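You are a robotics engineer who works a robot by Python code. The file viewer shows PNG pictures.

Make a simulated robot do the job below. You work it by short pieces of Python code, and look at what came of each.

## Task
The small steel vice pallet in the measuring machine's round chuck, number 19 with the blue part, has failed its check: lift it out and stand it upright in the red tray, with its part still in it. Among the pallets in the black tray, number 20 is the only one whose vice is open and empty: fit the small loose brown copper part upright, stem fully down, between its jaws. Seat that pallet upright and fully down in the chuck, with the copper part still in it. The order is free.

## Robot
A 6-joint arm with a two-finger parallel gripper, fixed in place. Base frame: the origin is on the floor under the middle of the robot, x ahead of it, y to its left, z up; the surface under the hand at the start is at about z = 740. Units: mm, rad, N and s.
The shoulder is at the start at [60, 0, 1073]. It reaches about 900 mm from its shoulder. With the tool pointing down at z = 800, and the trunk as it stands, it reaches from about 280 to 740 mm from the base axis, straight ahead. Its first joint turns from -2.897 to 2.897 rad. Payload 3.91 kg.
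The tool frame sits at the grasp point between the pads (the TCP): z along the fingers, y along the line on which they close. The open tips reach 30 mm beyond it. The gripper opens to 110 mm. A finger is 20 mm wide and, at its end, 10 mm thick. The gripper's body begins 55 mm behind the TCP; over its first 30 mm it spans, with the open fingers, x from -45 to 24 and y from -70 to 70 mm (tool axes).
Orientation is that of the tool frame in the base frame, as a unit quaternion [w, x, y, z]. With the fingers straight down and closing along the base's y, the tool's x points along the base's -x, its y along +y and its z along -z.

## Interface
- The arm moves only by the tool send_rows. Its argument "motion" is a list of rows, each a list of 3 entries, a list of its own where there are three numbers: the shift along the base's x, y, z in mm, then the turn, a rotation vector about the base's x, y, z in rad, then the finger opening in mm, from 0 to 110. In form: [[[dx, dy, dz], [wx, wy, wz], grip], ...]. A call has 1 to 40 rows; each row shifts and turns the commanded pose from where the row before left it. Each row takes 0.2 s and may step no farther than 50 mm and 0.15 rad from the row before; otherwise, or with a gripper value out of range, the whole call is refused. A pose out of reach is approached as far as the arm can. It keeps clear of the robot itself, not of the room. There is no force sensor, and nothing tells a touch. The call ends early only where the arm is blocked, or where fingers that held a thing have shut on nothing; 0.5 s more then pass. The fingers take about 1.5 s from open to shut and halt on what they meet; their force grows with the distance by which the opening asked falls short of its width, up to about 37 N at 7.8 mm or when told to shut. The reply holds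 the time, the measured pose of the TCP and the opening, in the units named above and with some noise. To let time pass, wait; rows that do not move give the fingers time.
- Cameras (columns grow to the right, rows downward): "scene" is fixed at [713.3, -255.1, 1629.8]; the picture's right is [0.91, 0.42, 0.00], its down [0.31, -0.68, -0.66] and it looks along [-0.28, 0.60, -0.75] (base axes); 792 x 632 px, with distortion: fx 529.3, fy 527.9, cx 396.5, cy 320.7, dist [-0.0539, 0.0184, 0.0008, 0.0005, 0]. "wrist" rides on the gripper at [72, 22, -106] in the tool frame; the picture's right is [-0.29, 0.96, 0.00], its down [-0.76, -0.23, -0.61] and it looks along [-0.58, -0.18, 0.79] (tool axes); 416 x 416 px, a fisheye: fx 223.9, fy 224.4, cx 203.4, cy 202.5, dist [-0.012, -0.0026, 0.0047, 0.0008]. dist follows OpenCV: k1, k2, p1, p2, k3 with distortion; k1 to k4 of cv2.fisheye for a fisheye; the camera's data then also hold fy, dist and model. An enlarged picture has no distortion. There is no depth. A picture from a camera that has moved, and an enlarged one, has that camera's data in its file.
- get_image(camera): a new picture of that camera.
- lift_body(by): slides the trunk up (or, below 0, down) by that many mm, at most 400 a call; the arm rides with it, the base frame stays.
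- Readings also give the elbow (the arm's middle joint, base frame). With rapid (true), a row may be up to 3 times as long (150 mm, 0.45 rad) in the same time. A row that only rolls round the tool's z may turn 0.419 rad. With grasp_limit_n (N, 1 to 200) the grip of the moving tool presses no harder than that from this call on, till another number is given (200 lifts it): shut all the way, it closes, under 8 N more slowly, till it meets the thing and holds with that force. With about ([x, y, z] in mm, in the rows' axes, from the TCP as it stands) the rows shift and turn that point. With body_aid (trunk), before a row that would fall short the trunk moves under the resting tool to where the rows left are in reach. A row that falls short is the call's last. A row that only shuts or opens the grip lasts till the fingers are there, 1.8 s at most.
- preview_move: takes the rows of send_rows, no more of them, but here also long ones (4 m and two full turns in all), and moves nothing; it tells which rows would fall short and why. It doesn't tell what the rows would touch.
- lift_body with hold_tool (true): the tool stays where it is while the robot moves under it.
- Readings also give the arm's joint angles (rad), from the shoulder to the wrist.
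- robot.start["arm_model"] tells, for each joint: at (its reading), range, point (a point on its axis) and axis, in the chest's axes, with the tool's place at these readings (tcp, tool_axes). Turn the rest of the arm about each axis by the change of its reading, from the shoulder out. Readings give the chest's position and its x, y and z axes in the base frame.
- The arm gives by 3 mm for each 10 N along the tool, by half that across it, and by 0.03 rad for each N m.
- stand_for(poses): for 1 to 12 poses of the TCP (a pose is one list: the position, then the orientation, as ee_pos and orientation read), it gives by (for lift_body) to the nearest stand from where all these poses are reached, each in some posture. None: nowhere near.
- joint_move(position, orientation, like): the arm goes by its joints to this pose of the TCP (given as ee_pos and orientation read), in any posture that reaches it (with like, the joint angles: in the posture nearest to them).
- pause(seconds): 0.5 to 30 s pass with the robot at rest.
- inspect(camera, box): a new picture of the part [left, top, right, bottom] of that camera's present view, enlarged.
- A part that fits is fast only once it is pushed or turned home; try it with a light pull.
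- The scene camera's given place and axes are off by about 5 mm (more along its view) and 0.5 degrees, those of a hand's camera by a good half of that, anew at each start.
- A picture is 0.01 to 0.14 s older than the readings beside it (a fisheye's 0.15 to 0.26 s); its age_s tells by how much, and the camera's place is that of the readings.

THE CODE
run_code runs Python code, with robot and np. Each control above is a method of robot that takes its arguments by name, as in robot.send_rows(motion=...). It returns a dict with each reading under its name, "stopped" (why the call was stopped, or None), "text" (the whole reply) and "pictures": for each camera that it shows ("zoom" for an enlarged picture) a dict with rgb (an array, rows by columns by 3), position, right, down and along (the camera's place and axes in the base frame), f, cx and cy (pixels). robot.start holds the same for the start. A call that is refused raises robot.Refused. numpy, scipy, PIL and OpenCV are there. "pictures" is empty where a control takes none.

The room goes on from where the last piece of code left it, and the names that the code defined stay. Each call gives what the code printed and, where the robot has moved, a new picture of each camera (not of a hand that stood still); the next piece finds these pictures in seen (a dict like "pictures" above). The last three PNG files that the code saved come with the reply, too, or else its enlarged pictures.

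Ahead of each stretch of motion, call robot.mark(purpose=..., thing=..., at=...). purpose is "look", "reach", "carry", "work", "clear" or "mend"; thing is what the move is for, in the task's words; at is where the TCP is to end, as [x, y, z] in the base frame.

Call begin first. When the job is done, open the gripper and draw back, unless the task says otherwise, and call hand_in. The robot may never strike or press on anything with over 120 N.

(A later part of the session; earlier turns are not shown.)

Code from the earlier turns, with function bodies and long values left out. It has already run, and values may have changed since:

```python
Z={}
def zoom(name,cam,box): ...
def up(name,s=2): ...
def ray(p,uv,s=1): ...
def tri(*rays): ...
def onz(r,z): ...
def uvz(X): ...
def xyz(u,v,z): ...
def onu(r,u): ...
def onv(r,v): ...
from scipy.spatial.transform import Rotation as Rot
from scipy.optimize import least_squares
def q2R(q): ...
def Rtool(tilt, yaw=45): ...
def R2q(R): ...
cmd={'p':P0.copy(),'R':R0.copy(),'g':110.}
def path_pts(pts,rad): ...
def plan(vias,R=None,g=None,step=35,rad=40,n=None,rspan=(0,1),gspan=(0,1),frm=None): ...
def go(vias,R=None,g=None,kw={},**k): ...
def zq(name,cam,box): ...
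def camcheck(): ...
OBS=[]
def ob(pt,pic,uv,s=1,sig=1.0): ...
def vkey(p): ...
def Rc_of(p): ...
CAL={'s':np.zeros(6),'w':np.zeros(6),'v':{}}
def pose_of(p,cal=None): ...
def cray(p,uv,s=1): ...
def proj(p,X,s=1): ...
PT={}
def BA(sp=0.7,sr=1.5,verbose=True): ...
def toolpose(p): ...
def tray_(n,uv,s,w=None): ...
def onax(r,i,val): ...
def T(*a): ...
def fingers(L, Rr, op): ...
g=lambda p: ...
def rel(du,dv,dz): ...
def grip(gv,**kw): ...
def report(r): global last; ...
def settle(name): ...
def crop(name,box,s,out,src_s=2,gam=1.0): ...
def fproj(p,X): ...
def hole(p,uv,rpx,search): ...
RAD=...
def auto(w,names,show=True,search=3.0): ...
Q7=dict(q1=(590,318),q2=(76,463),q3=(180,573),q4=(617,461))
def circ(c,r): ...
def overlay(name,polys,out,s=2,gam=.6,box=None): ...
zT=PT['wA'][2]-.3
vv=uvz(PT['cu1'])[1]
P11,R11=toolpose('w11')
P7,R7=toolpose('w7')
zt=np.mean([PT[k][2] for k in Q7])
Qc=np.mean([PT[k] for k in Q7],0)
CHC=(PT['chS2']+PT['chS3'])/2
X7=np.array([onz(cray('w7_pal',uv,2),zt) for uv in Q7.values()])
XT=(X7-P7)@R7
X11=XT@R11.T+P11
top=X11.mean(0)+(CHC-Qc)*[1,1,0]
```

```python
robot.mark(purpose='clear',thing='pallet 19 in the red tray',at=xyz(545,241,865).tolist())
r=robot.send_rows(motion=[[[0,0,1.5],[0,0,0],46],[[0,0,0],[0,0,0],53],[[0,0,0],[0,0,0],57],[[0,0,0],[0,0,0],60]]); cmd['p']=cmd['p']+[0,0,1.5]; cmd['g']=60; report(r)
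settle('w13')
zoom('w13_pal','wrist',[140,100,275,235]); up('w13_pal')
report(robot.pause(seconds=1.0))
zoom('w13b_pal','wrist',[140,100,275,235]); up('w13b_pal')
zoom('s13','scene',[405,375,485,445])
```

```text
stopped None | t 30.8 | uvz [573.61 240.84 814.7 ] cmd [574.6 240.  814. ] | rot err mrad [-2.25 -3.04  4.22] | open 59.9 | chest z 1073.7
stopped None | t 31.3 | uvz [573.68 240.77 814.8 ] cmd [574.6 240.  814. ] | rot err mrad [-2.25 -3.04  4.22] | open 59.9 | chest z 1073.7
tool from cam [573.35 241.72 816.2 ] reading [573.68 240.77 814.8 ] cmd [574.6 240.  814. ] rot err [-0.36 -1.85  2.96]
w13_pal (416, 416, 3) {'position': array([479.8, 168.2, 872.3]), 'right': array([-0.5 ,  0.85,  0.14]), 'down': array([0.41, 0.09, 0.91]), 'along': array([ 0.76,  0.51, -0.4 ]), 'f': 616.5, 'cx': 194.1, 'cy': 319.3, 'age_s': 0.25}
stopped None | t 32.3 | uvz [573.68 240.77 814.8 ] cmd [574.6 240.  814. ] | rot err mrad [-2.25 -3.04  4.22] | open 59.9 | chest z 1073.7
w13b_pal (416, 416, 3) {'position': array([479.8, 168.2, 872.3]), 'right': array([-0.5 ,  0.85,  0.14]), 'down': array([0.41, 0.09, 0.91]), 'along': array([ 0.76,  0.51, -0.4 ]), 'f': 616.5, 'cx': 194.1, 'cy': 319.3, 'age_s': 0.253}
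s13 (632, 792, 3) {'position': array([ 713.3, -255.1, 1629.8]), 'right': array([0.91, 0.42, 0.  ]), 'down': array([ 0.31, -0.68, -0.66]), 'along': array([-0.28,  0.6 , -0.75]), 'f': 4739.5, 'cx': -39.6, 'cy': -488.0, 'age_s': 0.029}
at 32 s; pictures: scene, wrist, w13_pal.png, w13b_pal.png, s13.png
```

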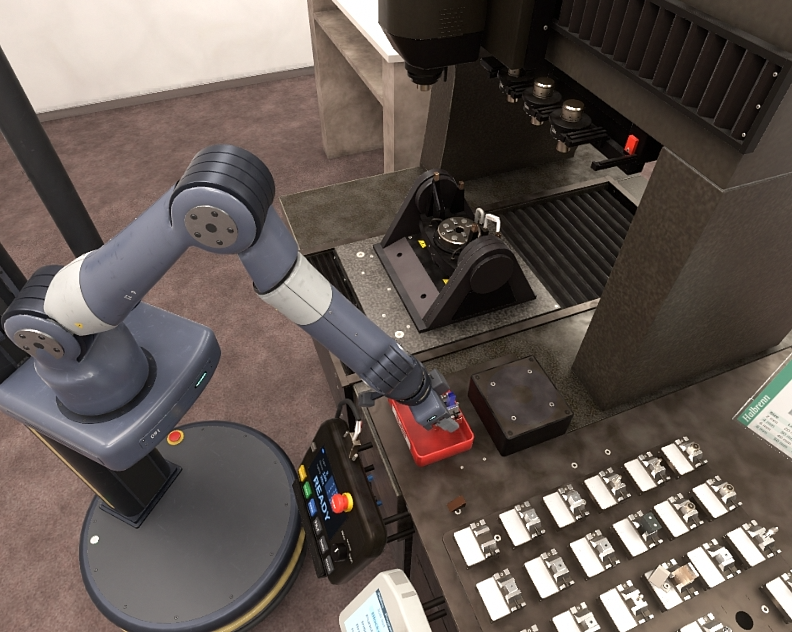

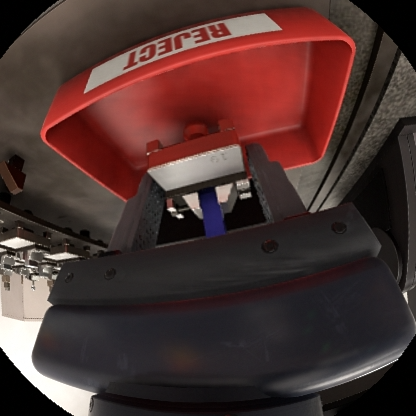

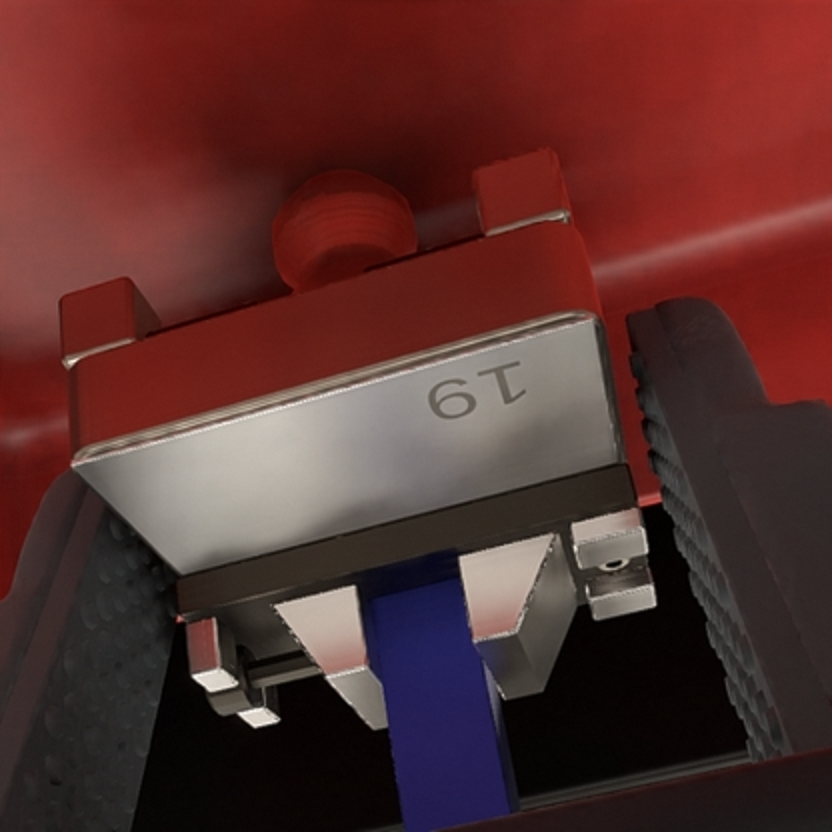

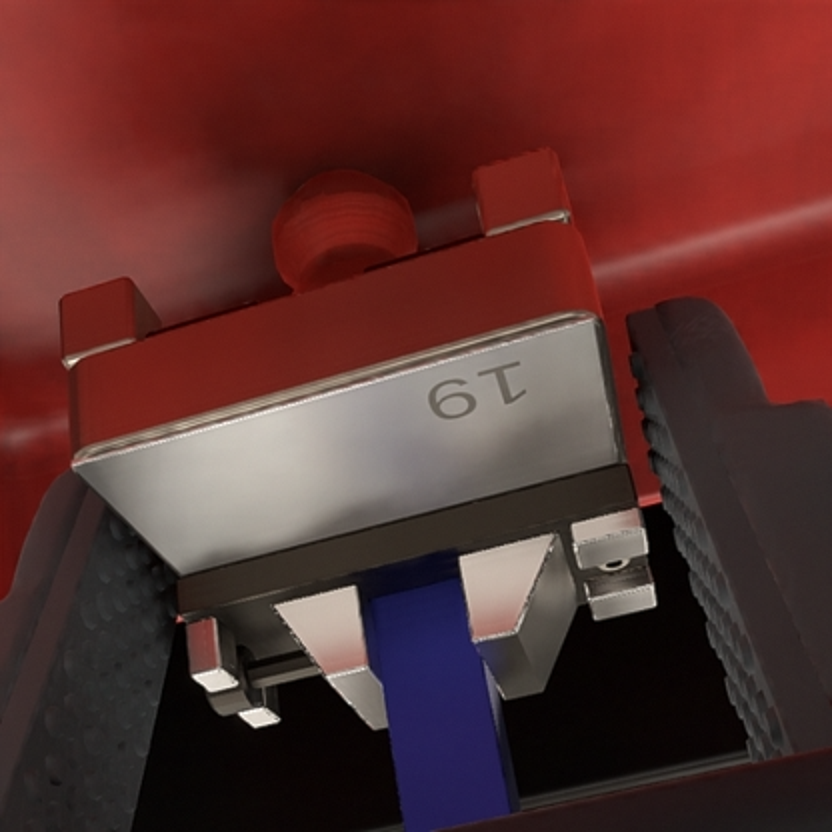

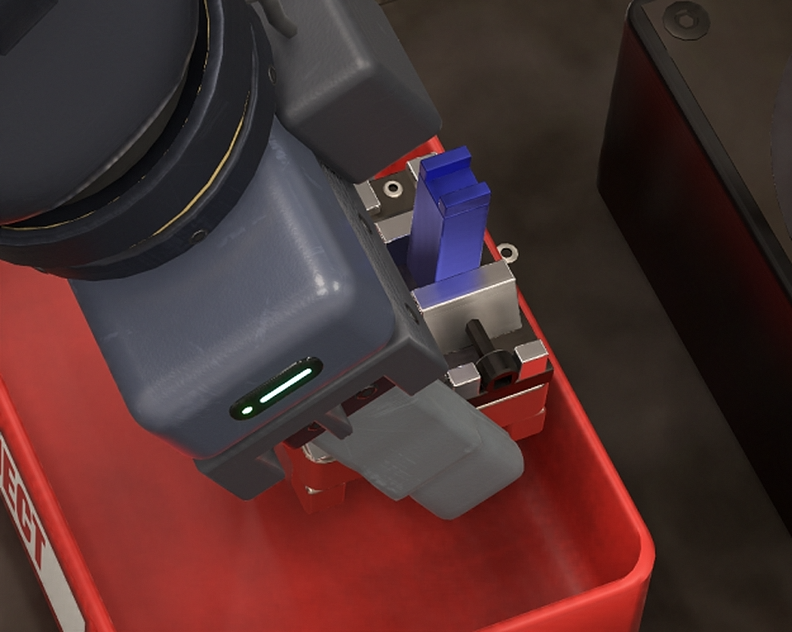

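```python
print('stem',T(('wr_cu',(401,349),2),('w11_cu',(440,260),2)),T(('wr_cu',(460,374),2),('w11_cu',(574,336),2)),T(('copper2',(357,427)),('w11_cu',(354,295),2)))
off=np.array([-1.2,1.5,1.8])
tgt=xyz(*(np.array([533.1,399.85,793.0])-off))
rows,c=plan([rel(-22,0,42),xyz(530,300,866),tgt+xyz(-8,0,62),tgt],Rtool(20),34,rad=[14,30,30],step=30,rspan=(.25,.8))
# fingers: a little wider while leaving the pallet, then narrow on the way
s=np.cumsum([np.linalg.norm(r_[0]) for r_ in rows])
for r_,d in zip(rows,s): r_[2]=float(np.interp(d,[0,3,95,190],[66,66,66,34]))
P=cmd['p']+np.cumsum([r_[0] for r_ in rows],0)
for p,r_ in zip(P,rows): print(uvz(p),round(r_[2]))
print(robot.preview_move(motion=rows)['text'])
```

```text
stem (array([534.54, 392.96, 751.97]), [0.04, 0.04]) (array([545.9 , 392.2 , 752.37]), [0.08, 0.08]) (array([534.63, 404.36, 752.27]), [0.11, 0.11])
[572.57 240.   817.88] 66
[566.92 240.   828.67] 66
[558.29 240.06 845.11] 66
[547.44 253.69 858.28] 66
[538.14 278.8  862.33] 66
[531.15 307.06 863.84] 60
[528.62 336.72 861.22] 50
[527.53 365.66 857.45] 40
[527.49 390.19 847.45] 34
[529.81 398.25 826.04] 34
[532.18 398.35 807.62] 34
[533.74 398.35 795.54] 34
[534.3  398.35 791.2 ] 34
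every row is in reach
at 32 s; pictures: scene, wrist
```

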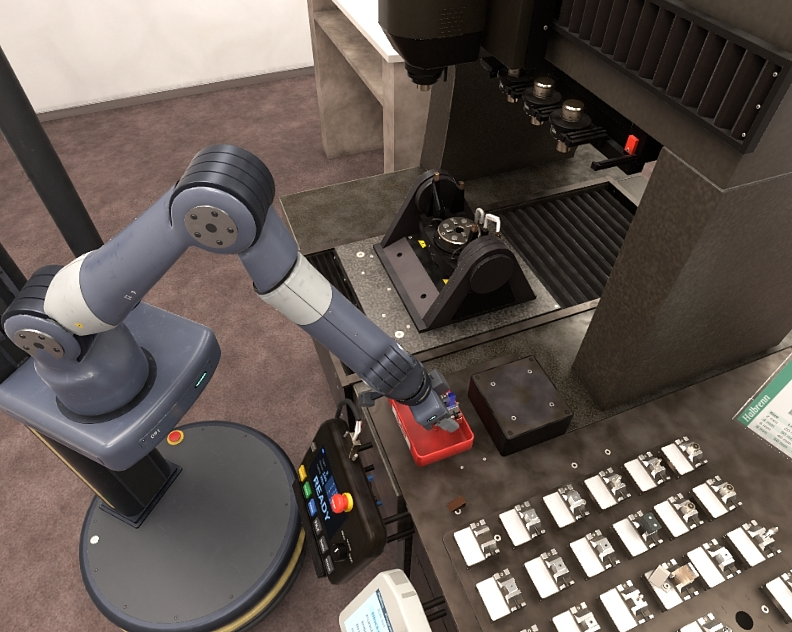

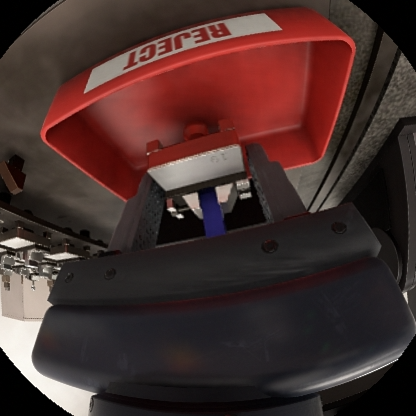

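```python
robot.mark(purpose='reach',thing='the copper part',at=tgt.tolist())
r=robot.send_rows(motion=rows); cmd.update(c); report(r)
settle('w14')
zoom('w14_cu','wrist',[155,115,255,215]); overlay('w14_cu',[],'w14_cu',2,.6)
zoom('w14_p20','wrist',[0,125,130,275]); up('w14_p20')
zoom('s14','scene',[405,375,485,445])
```

```text
stopped None | t 35.2 | uvz [533.94 398.88 793.4 ] cmd [534.3  398.35 791.2 ] | rot err mrad [4.94 1.07 0.99] | open 34.4 | chest z 1073.7
stopped None | t 35.7 | uvz [533.94 398.45 793.6 ] cmd [534.3  398.35 791.2 ] | rot err mrad [3.12 0.32 0.67] | open 34.4 | chest z 1073.7
tool from cam [532.51 399.57 794.02] reading [533.94 398.45 793.6 ] cmd [534.3  398.35 791.2 ] rot err [ 4.14  1.47 -2.15]
w14_cu (416, 416, 3) {'position': array([570.4,  35.9, 869. ]), 'right': array([-0.48,  0.87,  0.1 ]), 'down': array([0.52, 0.19, 0.83]), 'along': array([ 0.7 ,  0.45, -0.55]), 'f': 865.3, 'cx': 201.0, 'cy': 365.1, 'age_s': 0.232}
w14_p20 (416, 416, 3) {'position': array([570.4,  35.9, 869. ]), 'right': array([-0.48,  0.87,  0.1 ]), 'down': array([0.52, 0.19, 0.83]), 'along': array([ 0.7 ,  0.45, -0.55]), 'f': 394.0, 'cx': 549.9, 'cy': 215.5, 'age_s': 0.232}
s14 (632, 792, 3) {'position': array([ 713.3, -255.1, 1629.8]), 'right': array([0.91, 0.42, 0.  ]), 'down': array([ 0.31, -0.68, -0.66]), 'along': array([-0.28,  0.6 , -0.75]), 'f': 4739.5, 'cx': -39.6, 'cy': -488.0, 'age_s': 0.041}
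at 36 s; pictures: scene, wrist, w14_cu.png, w14_p20.png, s14.png
```

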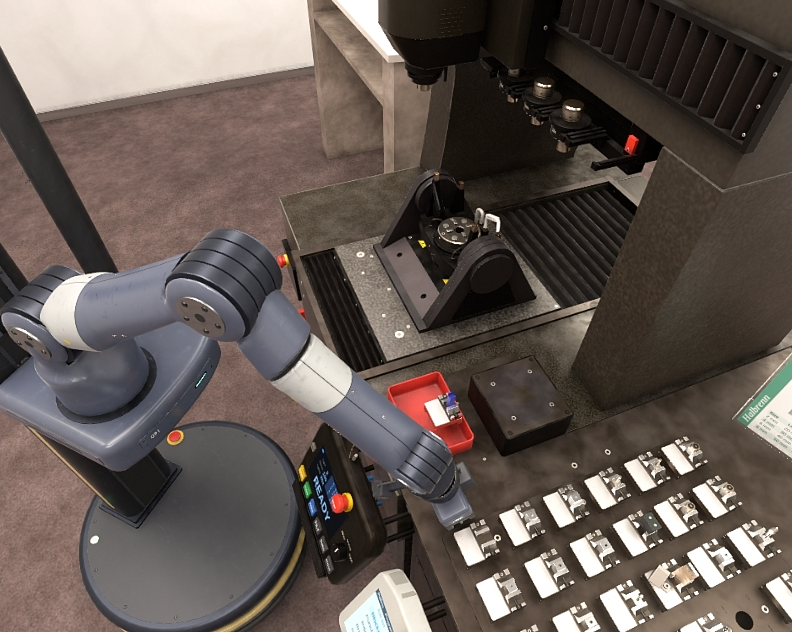

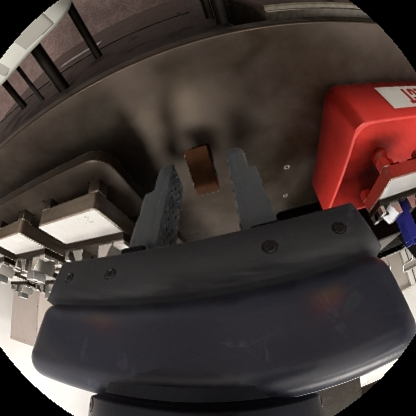

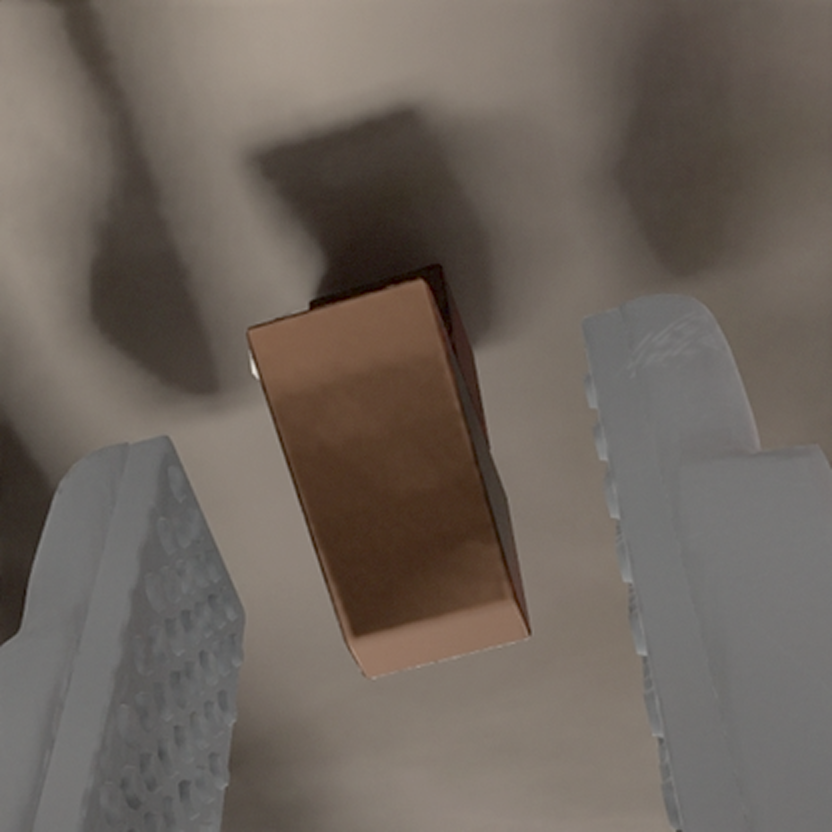

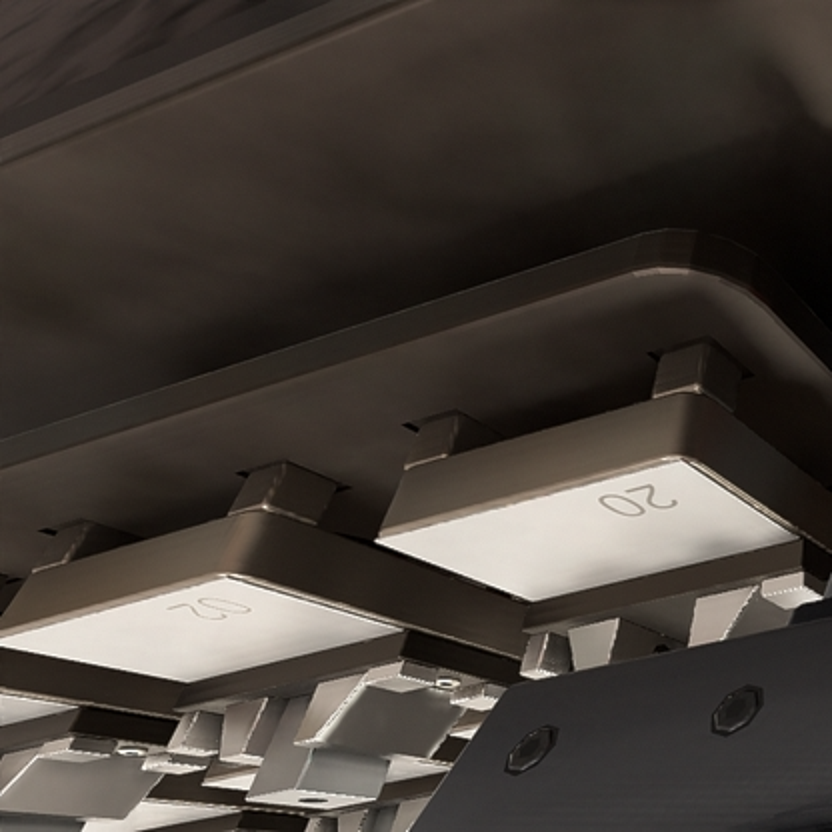

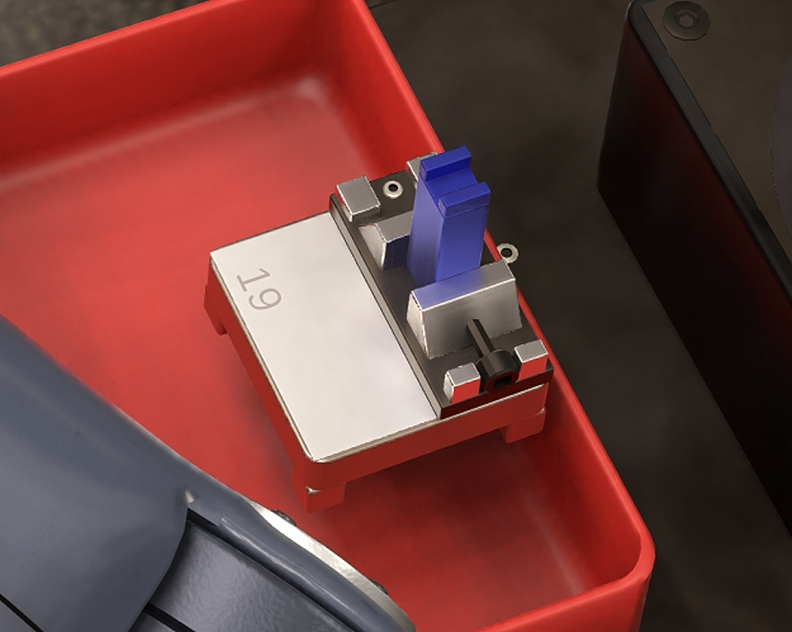

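```python
for k,uv in dict(cu1=(424,278),cu2=(247,330),cu3=(531,637),cu4=(369,679),cu5=(511,597),cu6=(350,639),st1=(441,263),st3=(309,301)).items(): ob(k,'w14_cu',uv,2,2.5)
ob('st1','wr_cu',(401,349),2,2);ob('st1','w11_cu',(440,260),2,2.5);ob('st3','copper2',(357,427),1,3);ob('st3','w11_cu',(354,295),2,2.5)
ob('st2','wr_cu',(460,374),2,2);ob('st2','w11_cu',(574,336),2,2.5)
for k,uv in dict(pl1=(680,459),pl2=(376,541),pl3=(528,601),pl4=(800,537)).items(): ob(k,'w14_p20',uv,2,2.5)
auto('w14',['wA','wB'],show=False)
BA()
P14,R14=toolpose('w14'); print('tool',uvz(P14))
for k in ['wA','cu1','cu2','cu3','cu4','cu5','cu6','st1','st2','st3','pl1','pl2','pl3','pl4','jawA1','jawA2','jawB1','jawB2']: print(k,uvz(PT[k]),R14.T@(PT[k]-P14))
for x in(10,-10): print('finger corner',uvz(P14+R14@[x,0,27.7]))
print(fingers(('w14_cu',(168,435),2),('w14_cu',(583,319),2),34.8))
for uv in [(699,597),(618,617),(690,643),(608,662)]: print('jaw',uvz(onu(cray('w14_p20',uv,2),535.8)))
```

```text
wA [0.13 0.27]; wB [0.04 0.25]; 
rms 0.44597667126659035 scene [ 0.56  1.66 -6.94 -6.4   3.54  7.12] wrist [-1.32 -0.16  4.32 -0.01  3.75 -0.67]
 view [ 398.4  176.1 1226.5] [-0.14 -0.34  0.41 -0.49 -0.51  0.02]
 view [570.4  35.9 869. ] [ 0.23  0.23 -0.29 -0.24 -0.01  0.98]
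 view [478.4 165.6 894.1] [-0.31  0.21 -0.01  0.36  0.22  0.4 ]
 view [ 274.6  465.9 1069.4] [-0.22  1.15 -1.48 -0.14  0.78  0.17]
 view [354.2 556.6 988.6] [ 0.02 -0.12  0.31  0.18  0.96 -0.03]
 view [357.2 563.3 980.1] [ 0.53 -0.12 -0.17 -0.74  0.21 -0.28]
 view [ 358.4  563.9 1010.8] [-0.49 -0.32  0.38  0.09  0.13 -0.09]
 view [362.3 566.8 994.4] [-0.21 -0.54  0.19  0.61 -0.45  0.54]
 view [361.1 565.7 979.5] [ 0.43  0.3   0.35  0.24 -0.28 -0.12]
 view [ 358.8  565.8 1008.9] [ 0.12 -0.17 -0.13 -0.17 -0.75 -0.8 ]
tool [532.84 399.48 793.71]
wA [580.43 336.66 753.05] [-30.58  62.71  54.73]
cu1 [524.23 393.21 764.54] [18.12  6.15 24.46]
cu2 [524.2  407.53 764.55] [18.11 -8.18 24.4 ]
cu3 [551.53 392.88 780.19] [-12.89   6.56  19.14]
cu4 [551.62 407.31 780.33] [-13.07  -7.86  19.  ]
cu5 [545.73 393.14 780.17] [-7.44  6.3  17.17]
cu6 [545.72 407.35 780.28] [-7.51 -7.91 17.02]
st1 [533.78 392.91 752.84] [13.16  6.41 38.74]
st2 [545.46 392.66 752.79] [ 2.21  6.67 42.8 ]
st3 [534.01 404.75 752.63] [12.99 -5.43 38.97]
pl1 [506.15 453.21 805.01] [ 21.06 -53.72 -19.94]
pl2 [505.96 504.65 805.49] [  20.95 -105.15  -20.63]
pl3 [532.44 505.11 805.57] [  -3.96 -105.58  -11.61]
pl4 [532.77 452.96 805.27] [ -4.04 -53.43 -11.05]
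jawA1 [535.12 472.65 821.62] [-11.9  -73.06 -25.66]
jawA2 [555.83 472.6  821.29] [-31.24 -72.98 -18.25]
jawB1 [535.28 487.88 821.  ] [-11.87 -88.29 -25.08]
jawB2 [556.12 488.04 820.98] [-31.44 -88.43 -17.91]
finger corner [532.95 399.37 764.27]
finger corner [551.74 399.41 771.13]
(array([ 11.16, -17.59,  24.64]), array([11.26, 17.21, 24.69]))
jaw [535.8  472.98 810.28]
jaw [535.8  488.74 810.6 ]
jaw [535.8  473.08 818.1 ]
jaw [535.8  488.58 818.35]
at 36 s; pictures: 166_zoom.png, 167_zoom.png
```

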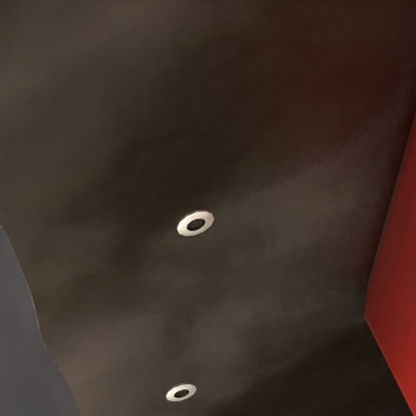

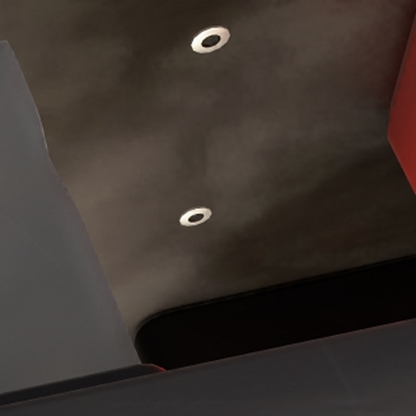

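```python
go([rel(0,0.8,1.2)],g=22,n=2)
grip(0)
settle('w15')
zoom('w15_cu','wrist',[155,115,255,215]); overlay('w15_cu',[],'w15_cu',2,.6)
assert 11<last['opening']<17
robot.mark(purpose='carry',thing='the copper part, into the vice of pallet 20',at=xyz(539,481,853).tolist())
# stem centre (539.7,398.8,752.7) -> gap centre (545.6,480.3), 5 mm over the jaws' top (821.2)
go([rel(0,0,86),rel(5.9,81.5,86),rel(5.9,81.5,74)],rad=[22,10],step=26)
settle('w16')
zoom('w16_cu','wrist',[155,115,255,215]); overlay('w16_cu',[],'w16_cu',2,.8)
zoom('w16_p20','wrist',[115,55,275,215]); up('w16_p20')
```

```text
stopped None | t 36.7 | uvz [533.58 400.08 795.5 ] cmd [534.3  399.15 792.4 ] | rot err mrad [3.12 0.32 0.67] | open 22.1 | chest z 1073.7
stopped None | t 37.3 | uvz [533.51 400.01 795.5 ] cmd [534.3  399.15 792.4 ] | rot err mrad [ 2.38 -2.12 -1.33] | open 14.3 | chest z 1073.7
stopped None | t 37.8 | uvz [533.51 400.01 795.5 ] cmd [534.3  399.15 792.4 ] | rot err mrad [ 2.38 -2.12 -1.33] | open 14.2 | chest z 1073.7
tool from cam [532.32 400.28 795.72] reading [533.51 400.01 795.5 ] cmd [534.3  399.15 792.4 ] rot err [ 4.11 -1.41 -0.85]
w15_cu (416, 416, 3) {'position': array([571. ,  35.3, 871. ]), 'right': array([-0.48,  0.87,  0.1 ]), 'down': array([0.52, 0.19, 0.83]), 'along': array([ 0.7 ,  0.45, -0.55]), 'f': 865.3, 'cx': 201.0, 'cy': 365.1, 'age_s': 0.25}
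stopped None | t 40.2 | uvz [538.89 482.03 867.5 ] cmd [540.2  480.65 866.4 ] | rot err mrad [ 1.3  -0.44  0.35] | open 14.2 | chest z 1073.7
stopped None | t 40.7 | uvz [538.82 481.82 867.5 ] cmd [540.2  480.65 866.4 ] | rot err mrad [ 2.38 -2.12 -1.33] | open 14.2 | chest z 1073.7
tool from cam [537.03 481.22 868.44] reading [538.82 481.82 867.5 ] cmd [540.2  480.65 866.4 ] rot err [ 2.66 -0.49 -1.58]
w16_cu (416, 416, 3) {'position': array([631.4, -18.5, 943.6]), 'right': array([-0.48,  0.87,  0.1 ]), 'down': array([0.52, 0.19, 0.83]), 'along': array([ 0.7 ,  0.45, -0.55]), 'f': 865.3, 'cx': 201.0, 'cy': 365.1, 'age_s': 0.25}
w16_p20 (416, 416, 3) {'position': array([631.4, -18.5, 943.6]), 'right': array([-0.48,  0.87,  0.1 ]), 'down': array([0.52, 0.19, 0.83]), 'along': array([ 0.7 ,  0.45, -0.55]), 'f': 463.3, 'cx': 232.2, 'cy': 387.6, 'age_s': 0.25}
at 41 s; pictures: scene, wrist, w15_cu.png, w16_cu.png, w16_p20.png
```

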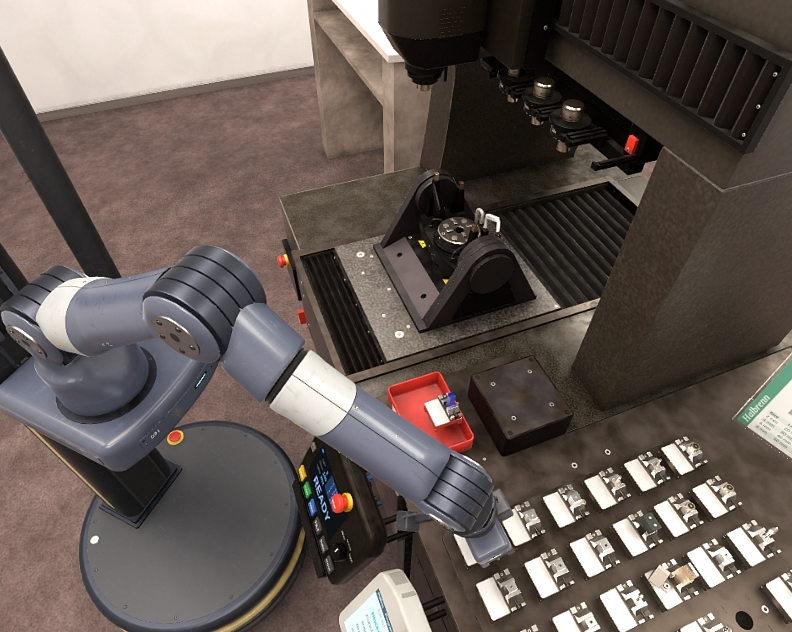

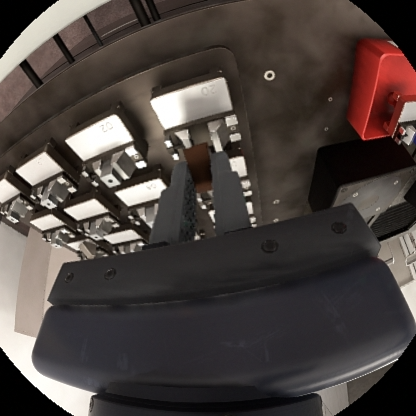

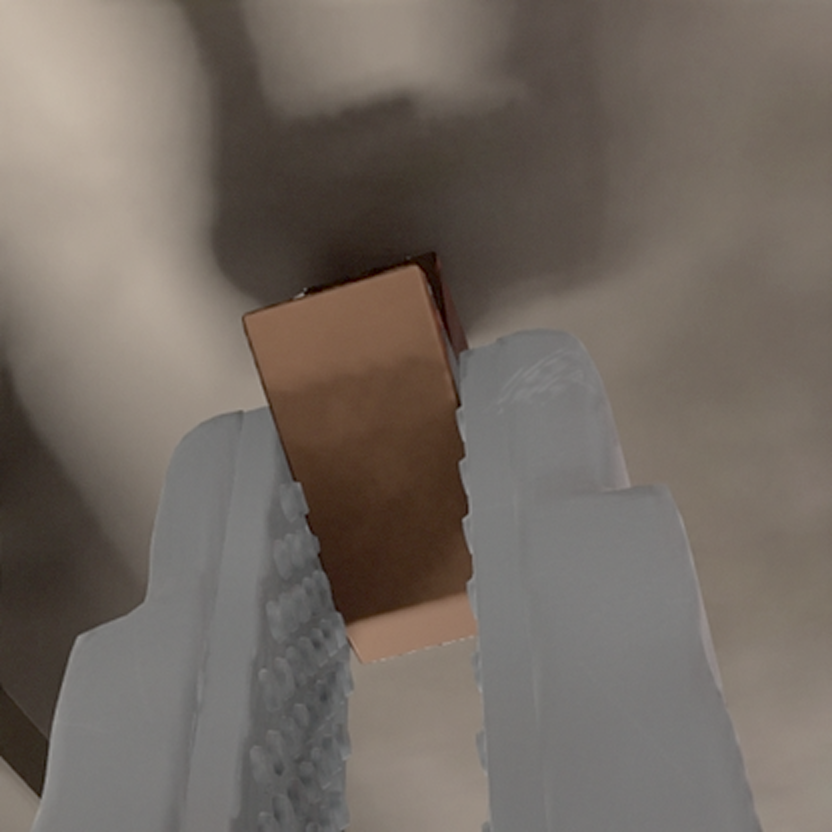

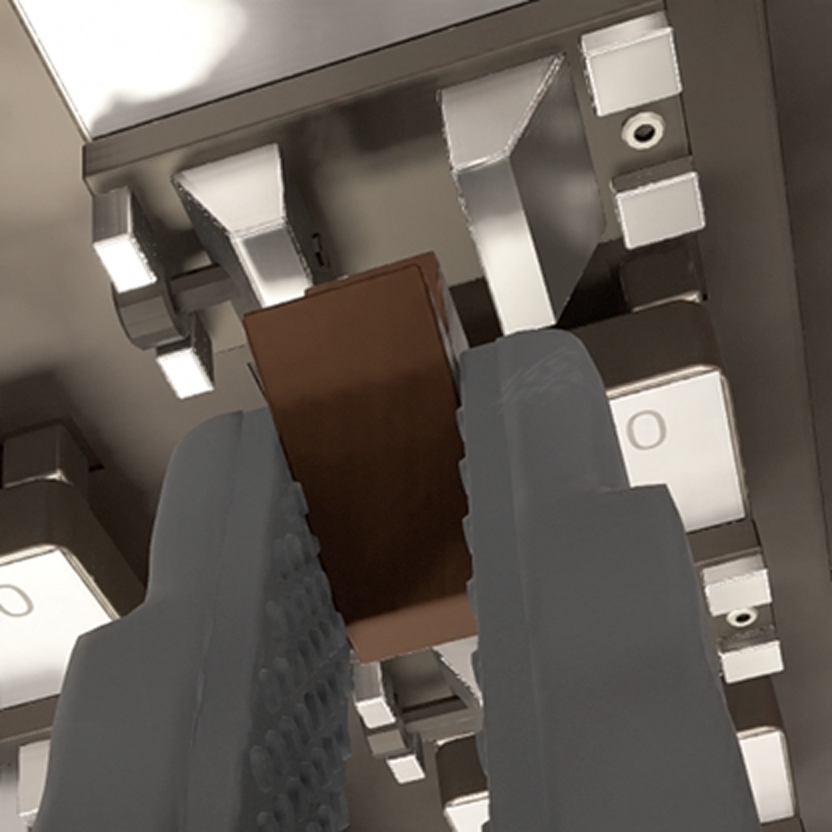

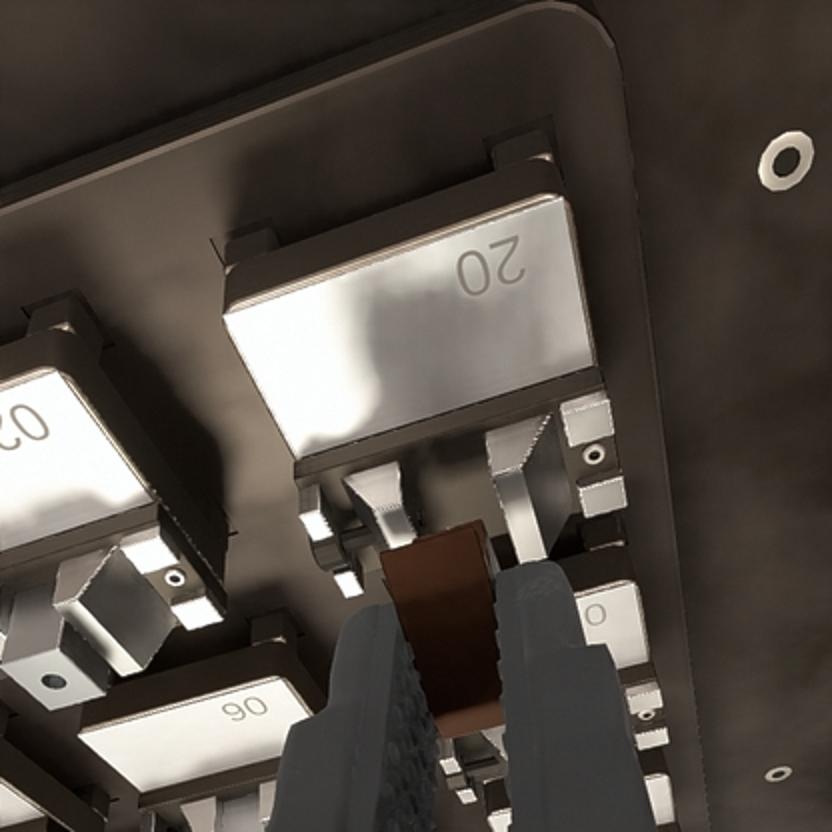

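```python
for k,uv in dict(jawA1=(453,172),jawA2=(503,336),jawB1=(287,221),jawB3=(231,235),screw=(644.5,132)).items(): ob(k,'w16_cu',uv,2,2.5)
for k,uv in dict(pl1=(563,196),pl2=(224,317),pl3=(297,459),pl4=(592,366),wD=(786.5,161),wC=(778,774),s02=(174.5,578.5)).items(): ob(k,'w16_p20',uv,2,2 if k[0]=='p' else 1.2)
ob('wD','copper2',(409,425),1,2); ob('s02','copper',(482,520.5)); ob('s05','s_tr2',(195.5,214.5)); ob('s05','w16_cu',(743,618.5),2,2)
BA()
P14,R14=toolpose('w14');P16,R16=toolpose('w16'); print('tool',uvz(P16))
ks=['cu1','cu2','cu4','cu6','st1','st3']; uv16=np.array([(419,264),(243,316),(361,664),(345,626),(436,252),(305,291)])
X0=(np.array([PT[k] for k in ks])-P14)@R14
def f(x): return np.r_[(proj('w16_cu',((X0-X0.mean(0))@Rot.from_rotvec(x[3:]/1000).as_matrix().T+X0.mean(0)+x[:3])@R16.T+P16,2)-uv16).ravel()/2,x[3:]/8,(x[:3]-[0.6,0.8,1.6])/0.7]
s_=least_squares(f,np.zeros(6)); x=s_.x; print(x,s_.fun)
cuT={k:(R14.T@(PT[k]-P14)-X0.mean(0))@Rot.from_rotvec(x[3:]/1000).as_matrix().T+X0.mean(0)+x[:3] for k in ks+['st2','cu3']}
for k in cuT: print(k,uvz(P16+R16@cuT[k]))
for k in ['pl1','pl2','pl3','pl4','jawA1','jawA2','jawB1','jawB2','screw']: print(k,uvz(PT[k]))
for uv in [(439,90),(277,143)]: print('jaw foot',uvz(onu(cray('w16_cu',uv,2),uvz(PT['jawA1'])[0]-.2)))
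for uv in [(322,233),(329,262)]: print('nub',uvz(onz(cray('w16_cu',uv,2),817)))
```

```text
rms 0.44664579487446193 scene [ 0.04  1.9  -6.97 -6.22  4.03  7.59] wrist [-1.7   0.12  4.29 -0.05  3.65 -0.08]
 view [ 398.4  176.1 1226.5] [-0.21 -0.26  0.22 -0.35 -0.37 -0.05]
 view [570.4  35.9 869. ] [-0.15  0.26 -0.39 -0.32  0.11  1.06]
 view [478.4 165.6 894.1] [-0.55  0.24 -0.06  0.26  0.22  0.21]
 view [631.4 -18.5 943.6] [ 0.71 -0.06  0.31  0.38 -0.19  0.25]
 view [ 274.6  465.9 1069.4] [-0.21  1.17 -1.5  -0.2   0.79  0.13]
 view [354.2 556.6 988.6] [ 0.02 -0.12  0.31  0.17  0.91 -0.09]
 view [357.2 563.3 980.1] [ 0.53 -0.13 -0.16 -0.76  0.22 -0.3 ]
 view [ 358.4  563.9 1010.8] [-0.48 -0.35  0.38  0.08  0.12 -0.1 ]
 view [362.3 566.8 994.4] [-0.2  -0.55  0.2   0.6  -0.45  0.52]
 view [361.1 565.7 979.5] [ 0.44  0.29  0.36  0.23 -0.29 -0.12]
 view [ 358.8  565.8 1008.9] [ 0.13 -0.19 -0.13 -0.19 -0.77 -0.85]
tool [537.54 481.72 868.8 ]
[ 0.64 -0.22  1.32  0.99 -1.65  3.02] [-0.36  0.62  0.34 -0.44  1.38  0.07 -0.88 -0.05 -0.14  0.05  0.06 -0.41  0.12 -0.21  0.38  0.06 -1.45 -0.39]
cu1 [528.72 476.07 838.45]
cu2 [528.63 490.38 838.46]
cu4 [556.04 490.26 854.24]
cu6 [550.14 490.27 854.19]
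st1 [538.28 475.81 826.75]
st3 [538.46 487.65 826.55]
st2 [549.93 475.59 826.73]
cu3 [556.   475.84 854.09]
pl1 [505.66 453.11 805.17]
pl2 [505.63 504.71 805.61]
pl3 [532.12 505.14 805.74]
pl4 [532.46 453.1  805.4 ]
jawA1 [534.76 472.75 821.75]
jawA2 [555.44 472.86 821.25]
jawB1 [534.97 487.86 821.28]
jawB2 [555.74 488.13 821.09]
screw [544.88 456.06 811.69]
jaw foot [534.56 472.66 810.94]
jaw foot [534.56 487.86 811.37]
nub [541.   486.15 817.  ]
nub [544.45 486.59 817.  ]
at 41 s; pictures: none, as the robot has not moved
```

```python
go([rel(1.0,-1.8,-3.5)],n=3)
settle('w17')
RAD.update(wD=2.7,s02=1.0,s05=1.0)
auto('w17',['screw','wD','s02','s05','wA','wB','wC'])
def resect(w):
    k=vkey(Z[w]); obs=[o for o in OBS if vkey(Z[o[1]])==k and o[0] in PT]
    def f(x):
        CAL['v'][k]=x
        return np.r_[np.concatenate([(proj(o[1],PT[o[0]],o[3])-o[2])/o[4] for o in obs]),x/[.8,.8,.8,1.5,1.5,1.5]]
    s=least_squares(f,np.zeros(6),loss='soft_l1',f_scale=1.5); CAL['v'][k]=s.x
    P,R=toolpose(w); print('resect',s.x,'rms',np.sqrt((s.fun[:-6]**2).mean()).round(2),'tool',uvz(P),'rot',uvz(Rot.from_matrix(R@cmd['R'].T).as_rotvec()*1000)); return P,R
P17,R17=resect('w17')
for k in ['st1','st2','st3']: print(k,uvz(P17+R17@cuT[k]))
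zoom('w17_cu','wrist',[155,115,255,215]); overlay('w17_cu',[],'w17_cu',2,.8)
```

```text
stopped None | t 41.6 | uvz [541.71 480.34 865.2 ] cmd [541.2  478.85 862.9 ] | rot err mrad [ 2.38 -2.12 -1.33] | open 14.2 | chest z 1073.7
stopped None | t 42.1 | uvz [541.64 480.27 865.4 ] cmd [541.2  478.85 862.9 ] | rot err mrad [ 2.38 -2.12 -1.33] | open 14.2 | chest z 1073.7
tool from cam [539.93 480.49 865.43] reading [541.64 480.27 865.4 ] cmd [541.2  478.85 862.9 ] rot err [ 3.91 -2.34 -1.56]
screw [ 0.65 -0.2 ]; wD [ 0.55 -0.11]; s02 [ 0.57 -0.22]; s05 [ 0.58 -0.38]; wA [ 0.41 -0.2 ]; wB [ 0.38 -0.16]; wC [ 0.46 -0.36]; 
resect [ 0.34 -0.63  0.19  0.49 -0.12  0.32] rms 0.39 tool [539.78 481.12 865.66] rot [ 4.17 -1.92 -1.24]
st1 [540.44 475.15 823.61]
st2 [552.1  474.93 823.57]
st3 [540.62 486.99 823.4 ]
w17_cu (416, 416, 3) {'position': array([633.1, -15.9, 940.8]), 'right': array([-0.48,  0.87,  0.1 ]), 'down': array([0.52, 0.19, 0.83]), 'along': array([ 0.7 ,  0.45, -0.55]), 'f': 865.3, 'cx': 201.0, 'cy': 365.1, 'age_s': 0.255}
at 42 s; pictures: scene, wrist, auto.png, w17_cu.png
```

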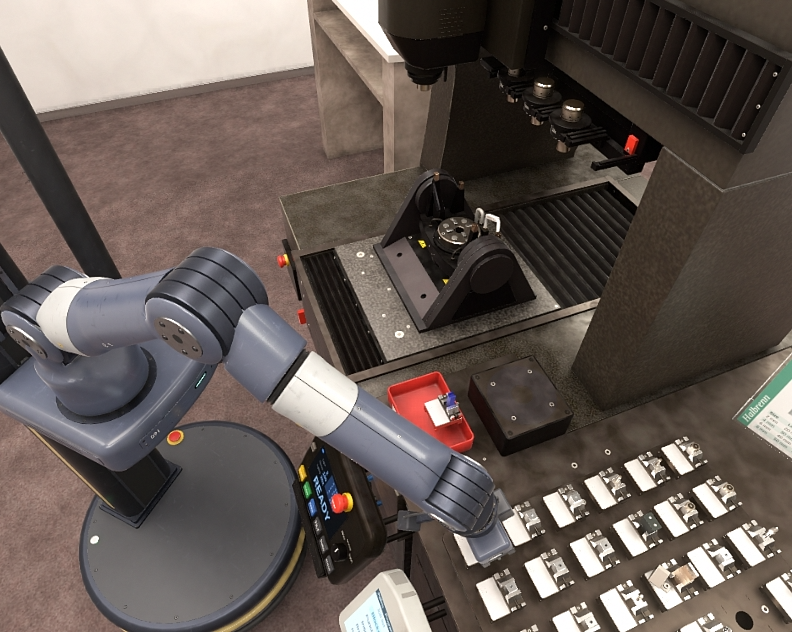

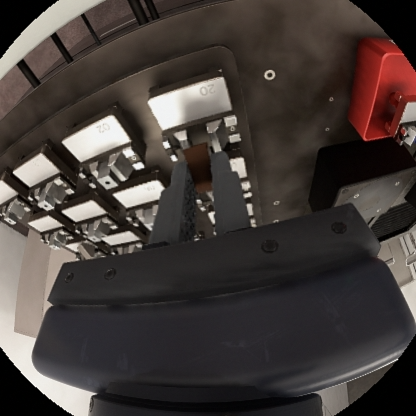

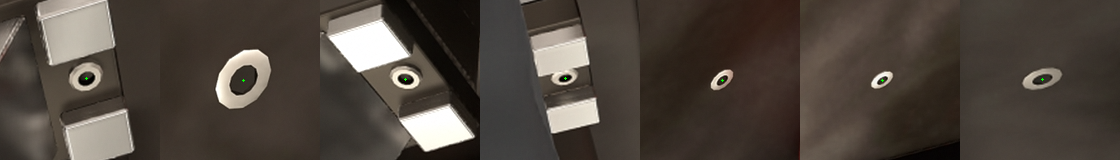

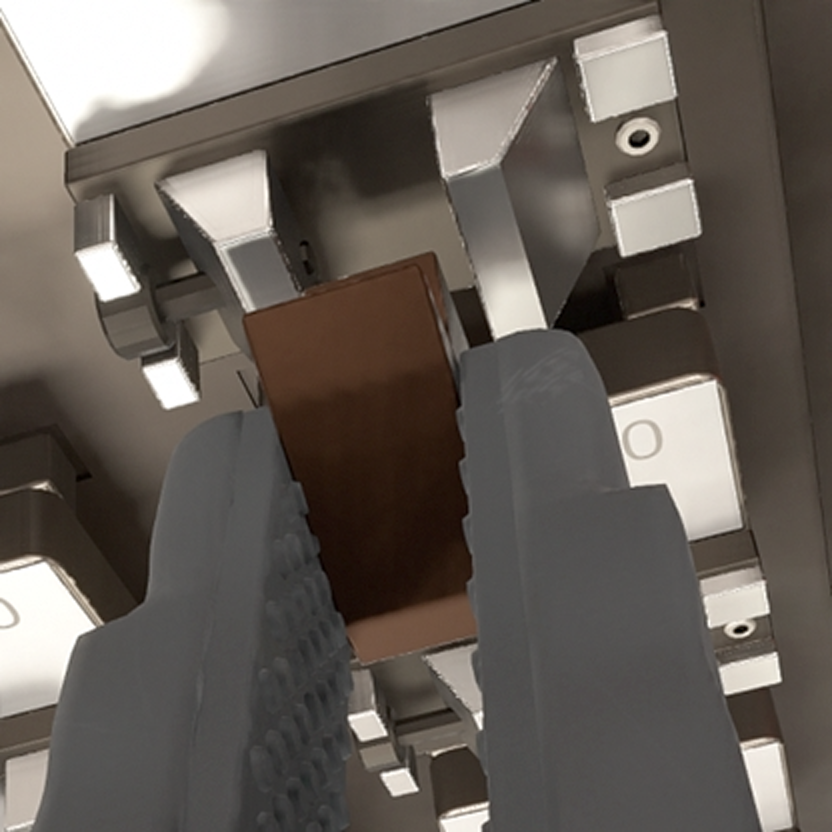

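```python
go([rel(-0.7,-1.2,-1.5),rel(-0.7,-1.2,-14.0)],n=7,rad=1.5)
settle('w18')
auto('w18',['screw','wD','s02','s05','wA','wB','wC'],show=False)
P18,R18=resect('w18')
for k in ['st1','st2','st3']: print(k,uvz(P18+R18@cuT[k]))
zoom('w18_cu','wrist',[155,115,255,215]); overlay('w18_cu',[],'w18_cu',2,.8)
```

```text
stopped None | t 43.7 | uvz [539.73 477.79 852.1 ] cmd [540.5  477.65 848.9 ] | rot err mrad [ 4.2  -1.37 -1.01] | open 14.2 | chest z 1073.8
stopped None | t 44.2 | uvz [539.81 477.86 852.1 ] cmd [540.5  477.65 848.9 ] | rot err mrad [ 4.2  -1.37 -1.01] | open 14.2 | chest z 1073.8
tool from cam [538.14 479.01 852.56] reading [539.81 477.86 852.1 ] cmd [540.5  477.65 848.9 ] rot err [ 4.54  0.02 -1.38]
screw [ 0.32 -1.05]; wD [ 0.19 -1.02]; s02 [ 0.11 -1.07]; s05 [ 0.15 -1.29]; wA [ 0.13 -1.09]; wB [ 0.1  -1.04]; wC [ 0.18 -0.98]; 
resect [ 0.72 -0.04  0.82  0.36  0.02  0.44] rms 0.67 tool [538.65 479.48 853.4 ] rot [ 4.8   0.26 -0.94]
st1 [539.4  473.48 811.36]
st2 [551.06 473.26 811.34]
st3 [539.59 485.32 811.14]
w18_cu (416, 416, 3) {'position': array([630.7, -16.3, 927.7]), 'right': array([-0.48,  0.87,  0.1 ]), 'down': array([0.52, 0.19, 0.83]), 'along': array([ 0.7 ,  0.45, -0.55]), 'f': 865.3, 'cx': 201.0, 'cy': 365.1, 'age_s': 0.23}
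at 44 s; pictures: scene, wrist, w18_cu.png
```

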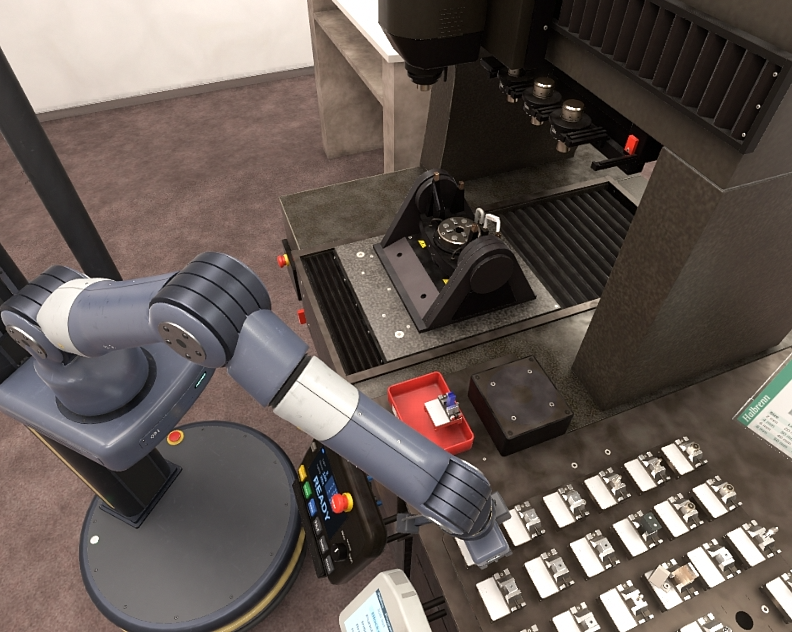

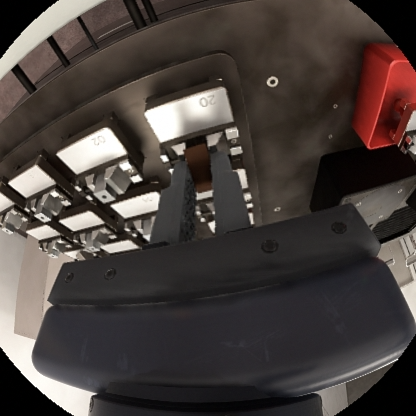

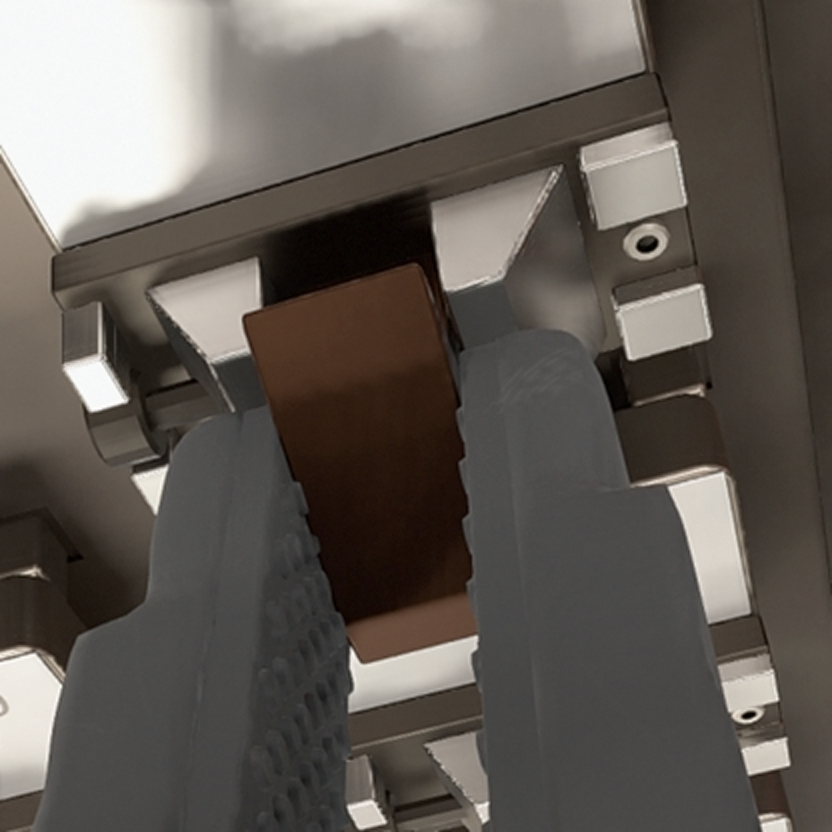

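```python
robot.mark(purpose='clear',thing='the copper part in the vice',at=cmd['p'].tolist())
r=robot.send_rows(motion=[[[0,0,1.2],[0,0,0],9],[[0,0,0.6],[0,0,0],16],[[0,0,0],[0,0,0],34]]); cmd['p']=cmd['p']+[0,0,1.8]; cmd['g']=64; report(r)
off=np.array([-1.8,1.3,2.6])
tgt=xyz(*(np.array([521.8,479.0,820.5])-off))
robot.mark(purpose='reach',thing='pallet 20',at=tgt.tolist())
go([tgt+[0,0,33],tgt],Rtool(30),64,n=9,rad=9,rspan=(0,.6))
settle('w19')
auto('w19',['screw','wD','s02','wA','wB'],show=False)
P19,R19=resect('w19')
zoom('w19_pal','wrist',[140,100,275,235]); overlay('w19_pal',[],'w19_pal',2,.8)
zoom('w19_cu','wrist',[178,165,248,235]); overlay('w19_cu',[],'w19_cu',2,.55)
```

```text
stopped None | t 45.1 | uvz [539.88 477.65 852.1 ] cmd [540.5  477.65 850.7 ] | rot err mrad [-0.83 -5.59 -0.02] | open 34.5 | chest z 1073.7
stopped None | t 47.3 | uvz [521.42 478.71 820.6 ] cmd [523.6 477.7 817.9] | rot err mrad [ 4.    1.07 -0.64] | open 64.3 | chest z 1073.7
stopped None | t 47.8 | uvz [521.42 478.71 820.8 ] cmd [523.6 477.7 817.9] | rot err mrad [ 4.    1.07 -0.64] | open 64.3 | chest z 1073.7
tool from cam [522.63 478.61 819.66] reading [521.42 478.71 820.8 ] cmd [523.6 477.7 817.9] rot err [ 6.17  0.8  -1.57]
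screw [-0.18 -0.04]; wD [0.26 0.35]; s02 None; wA [-0.08  0.16]; wB [0.07 0.05]; 
resect [-0.34 -0.02  0.14 -1.22 -1.31 -0.27] rms 1.18 tool [522.36 478.52 819.85] rot [ 4.38  0.87 -1.84]
w19_pal (416, 416, 3) {'position': array([611.3, -35.1, 875.6]), 'right': array([-0.5 ,  0.85,  0.15]), 'down': array([0.42, 0.08, 0.91]), 'along': array([ 0.76,  0.51, -0.4 ]), 'f': 616.5, 'cx': 194.1, 'cy': 319.3, 'age_s': 0.243}
w19_cu (416, 416, 3) {'position': array([611.3, -35.1, 875.6]), 'right': array([-0.5 ,  0.85,  0.15]), 'down': array([0.42, 0.08, 0.91]), 'along': array([ 0.76,  0.51, -0.4 ]), 'f': 1302.7, 'cx': 149.7, 'cy': 223.0, 'age_s': 0.243}
at 48 s; pictures: scene, wrist, w19_pal.png, w19_cu.png
```

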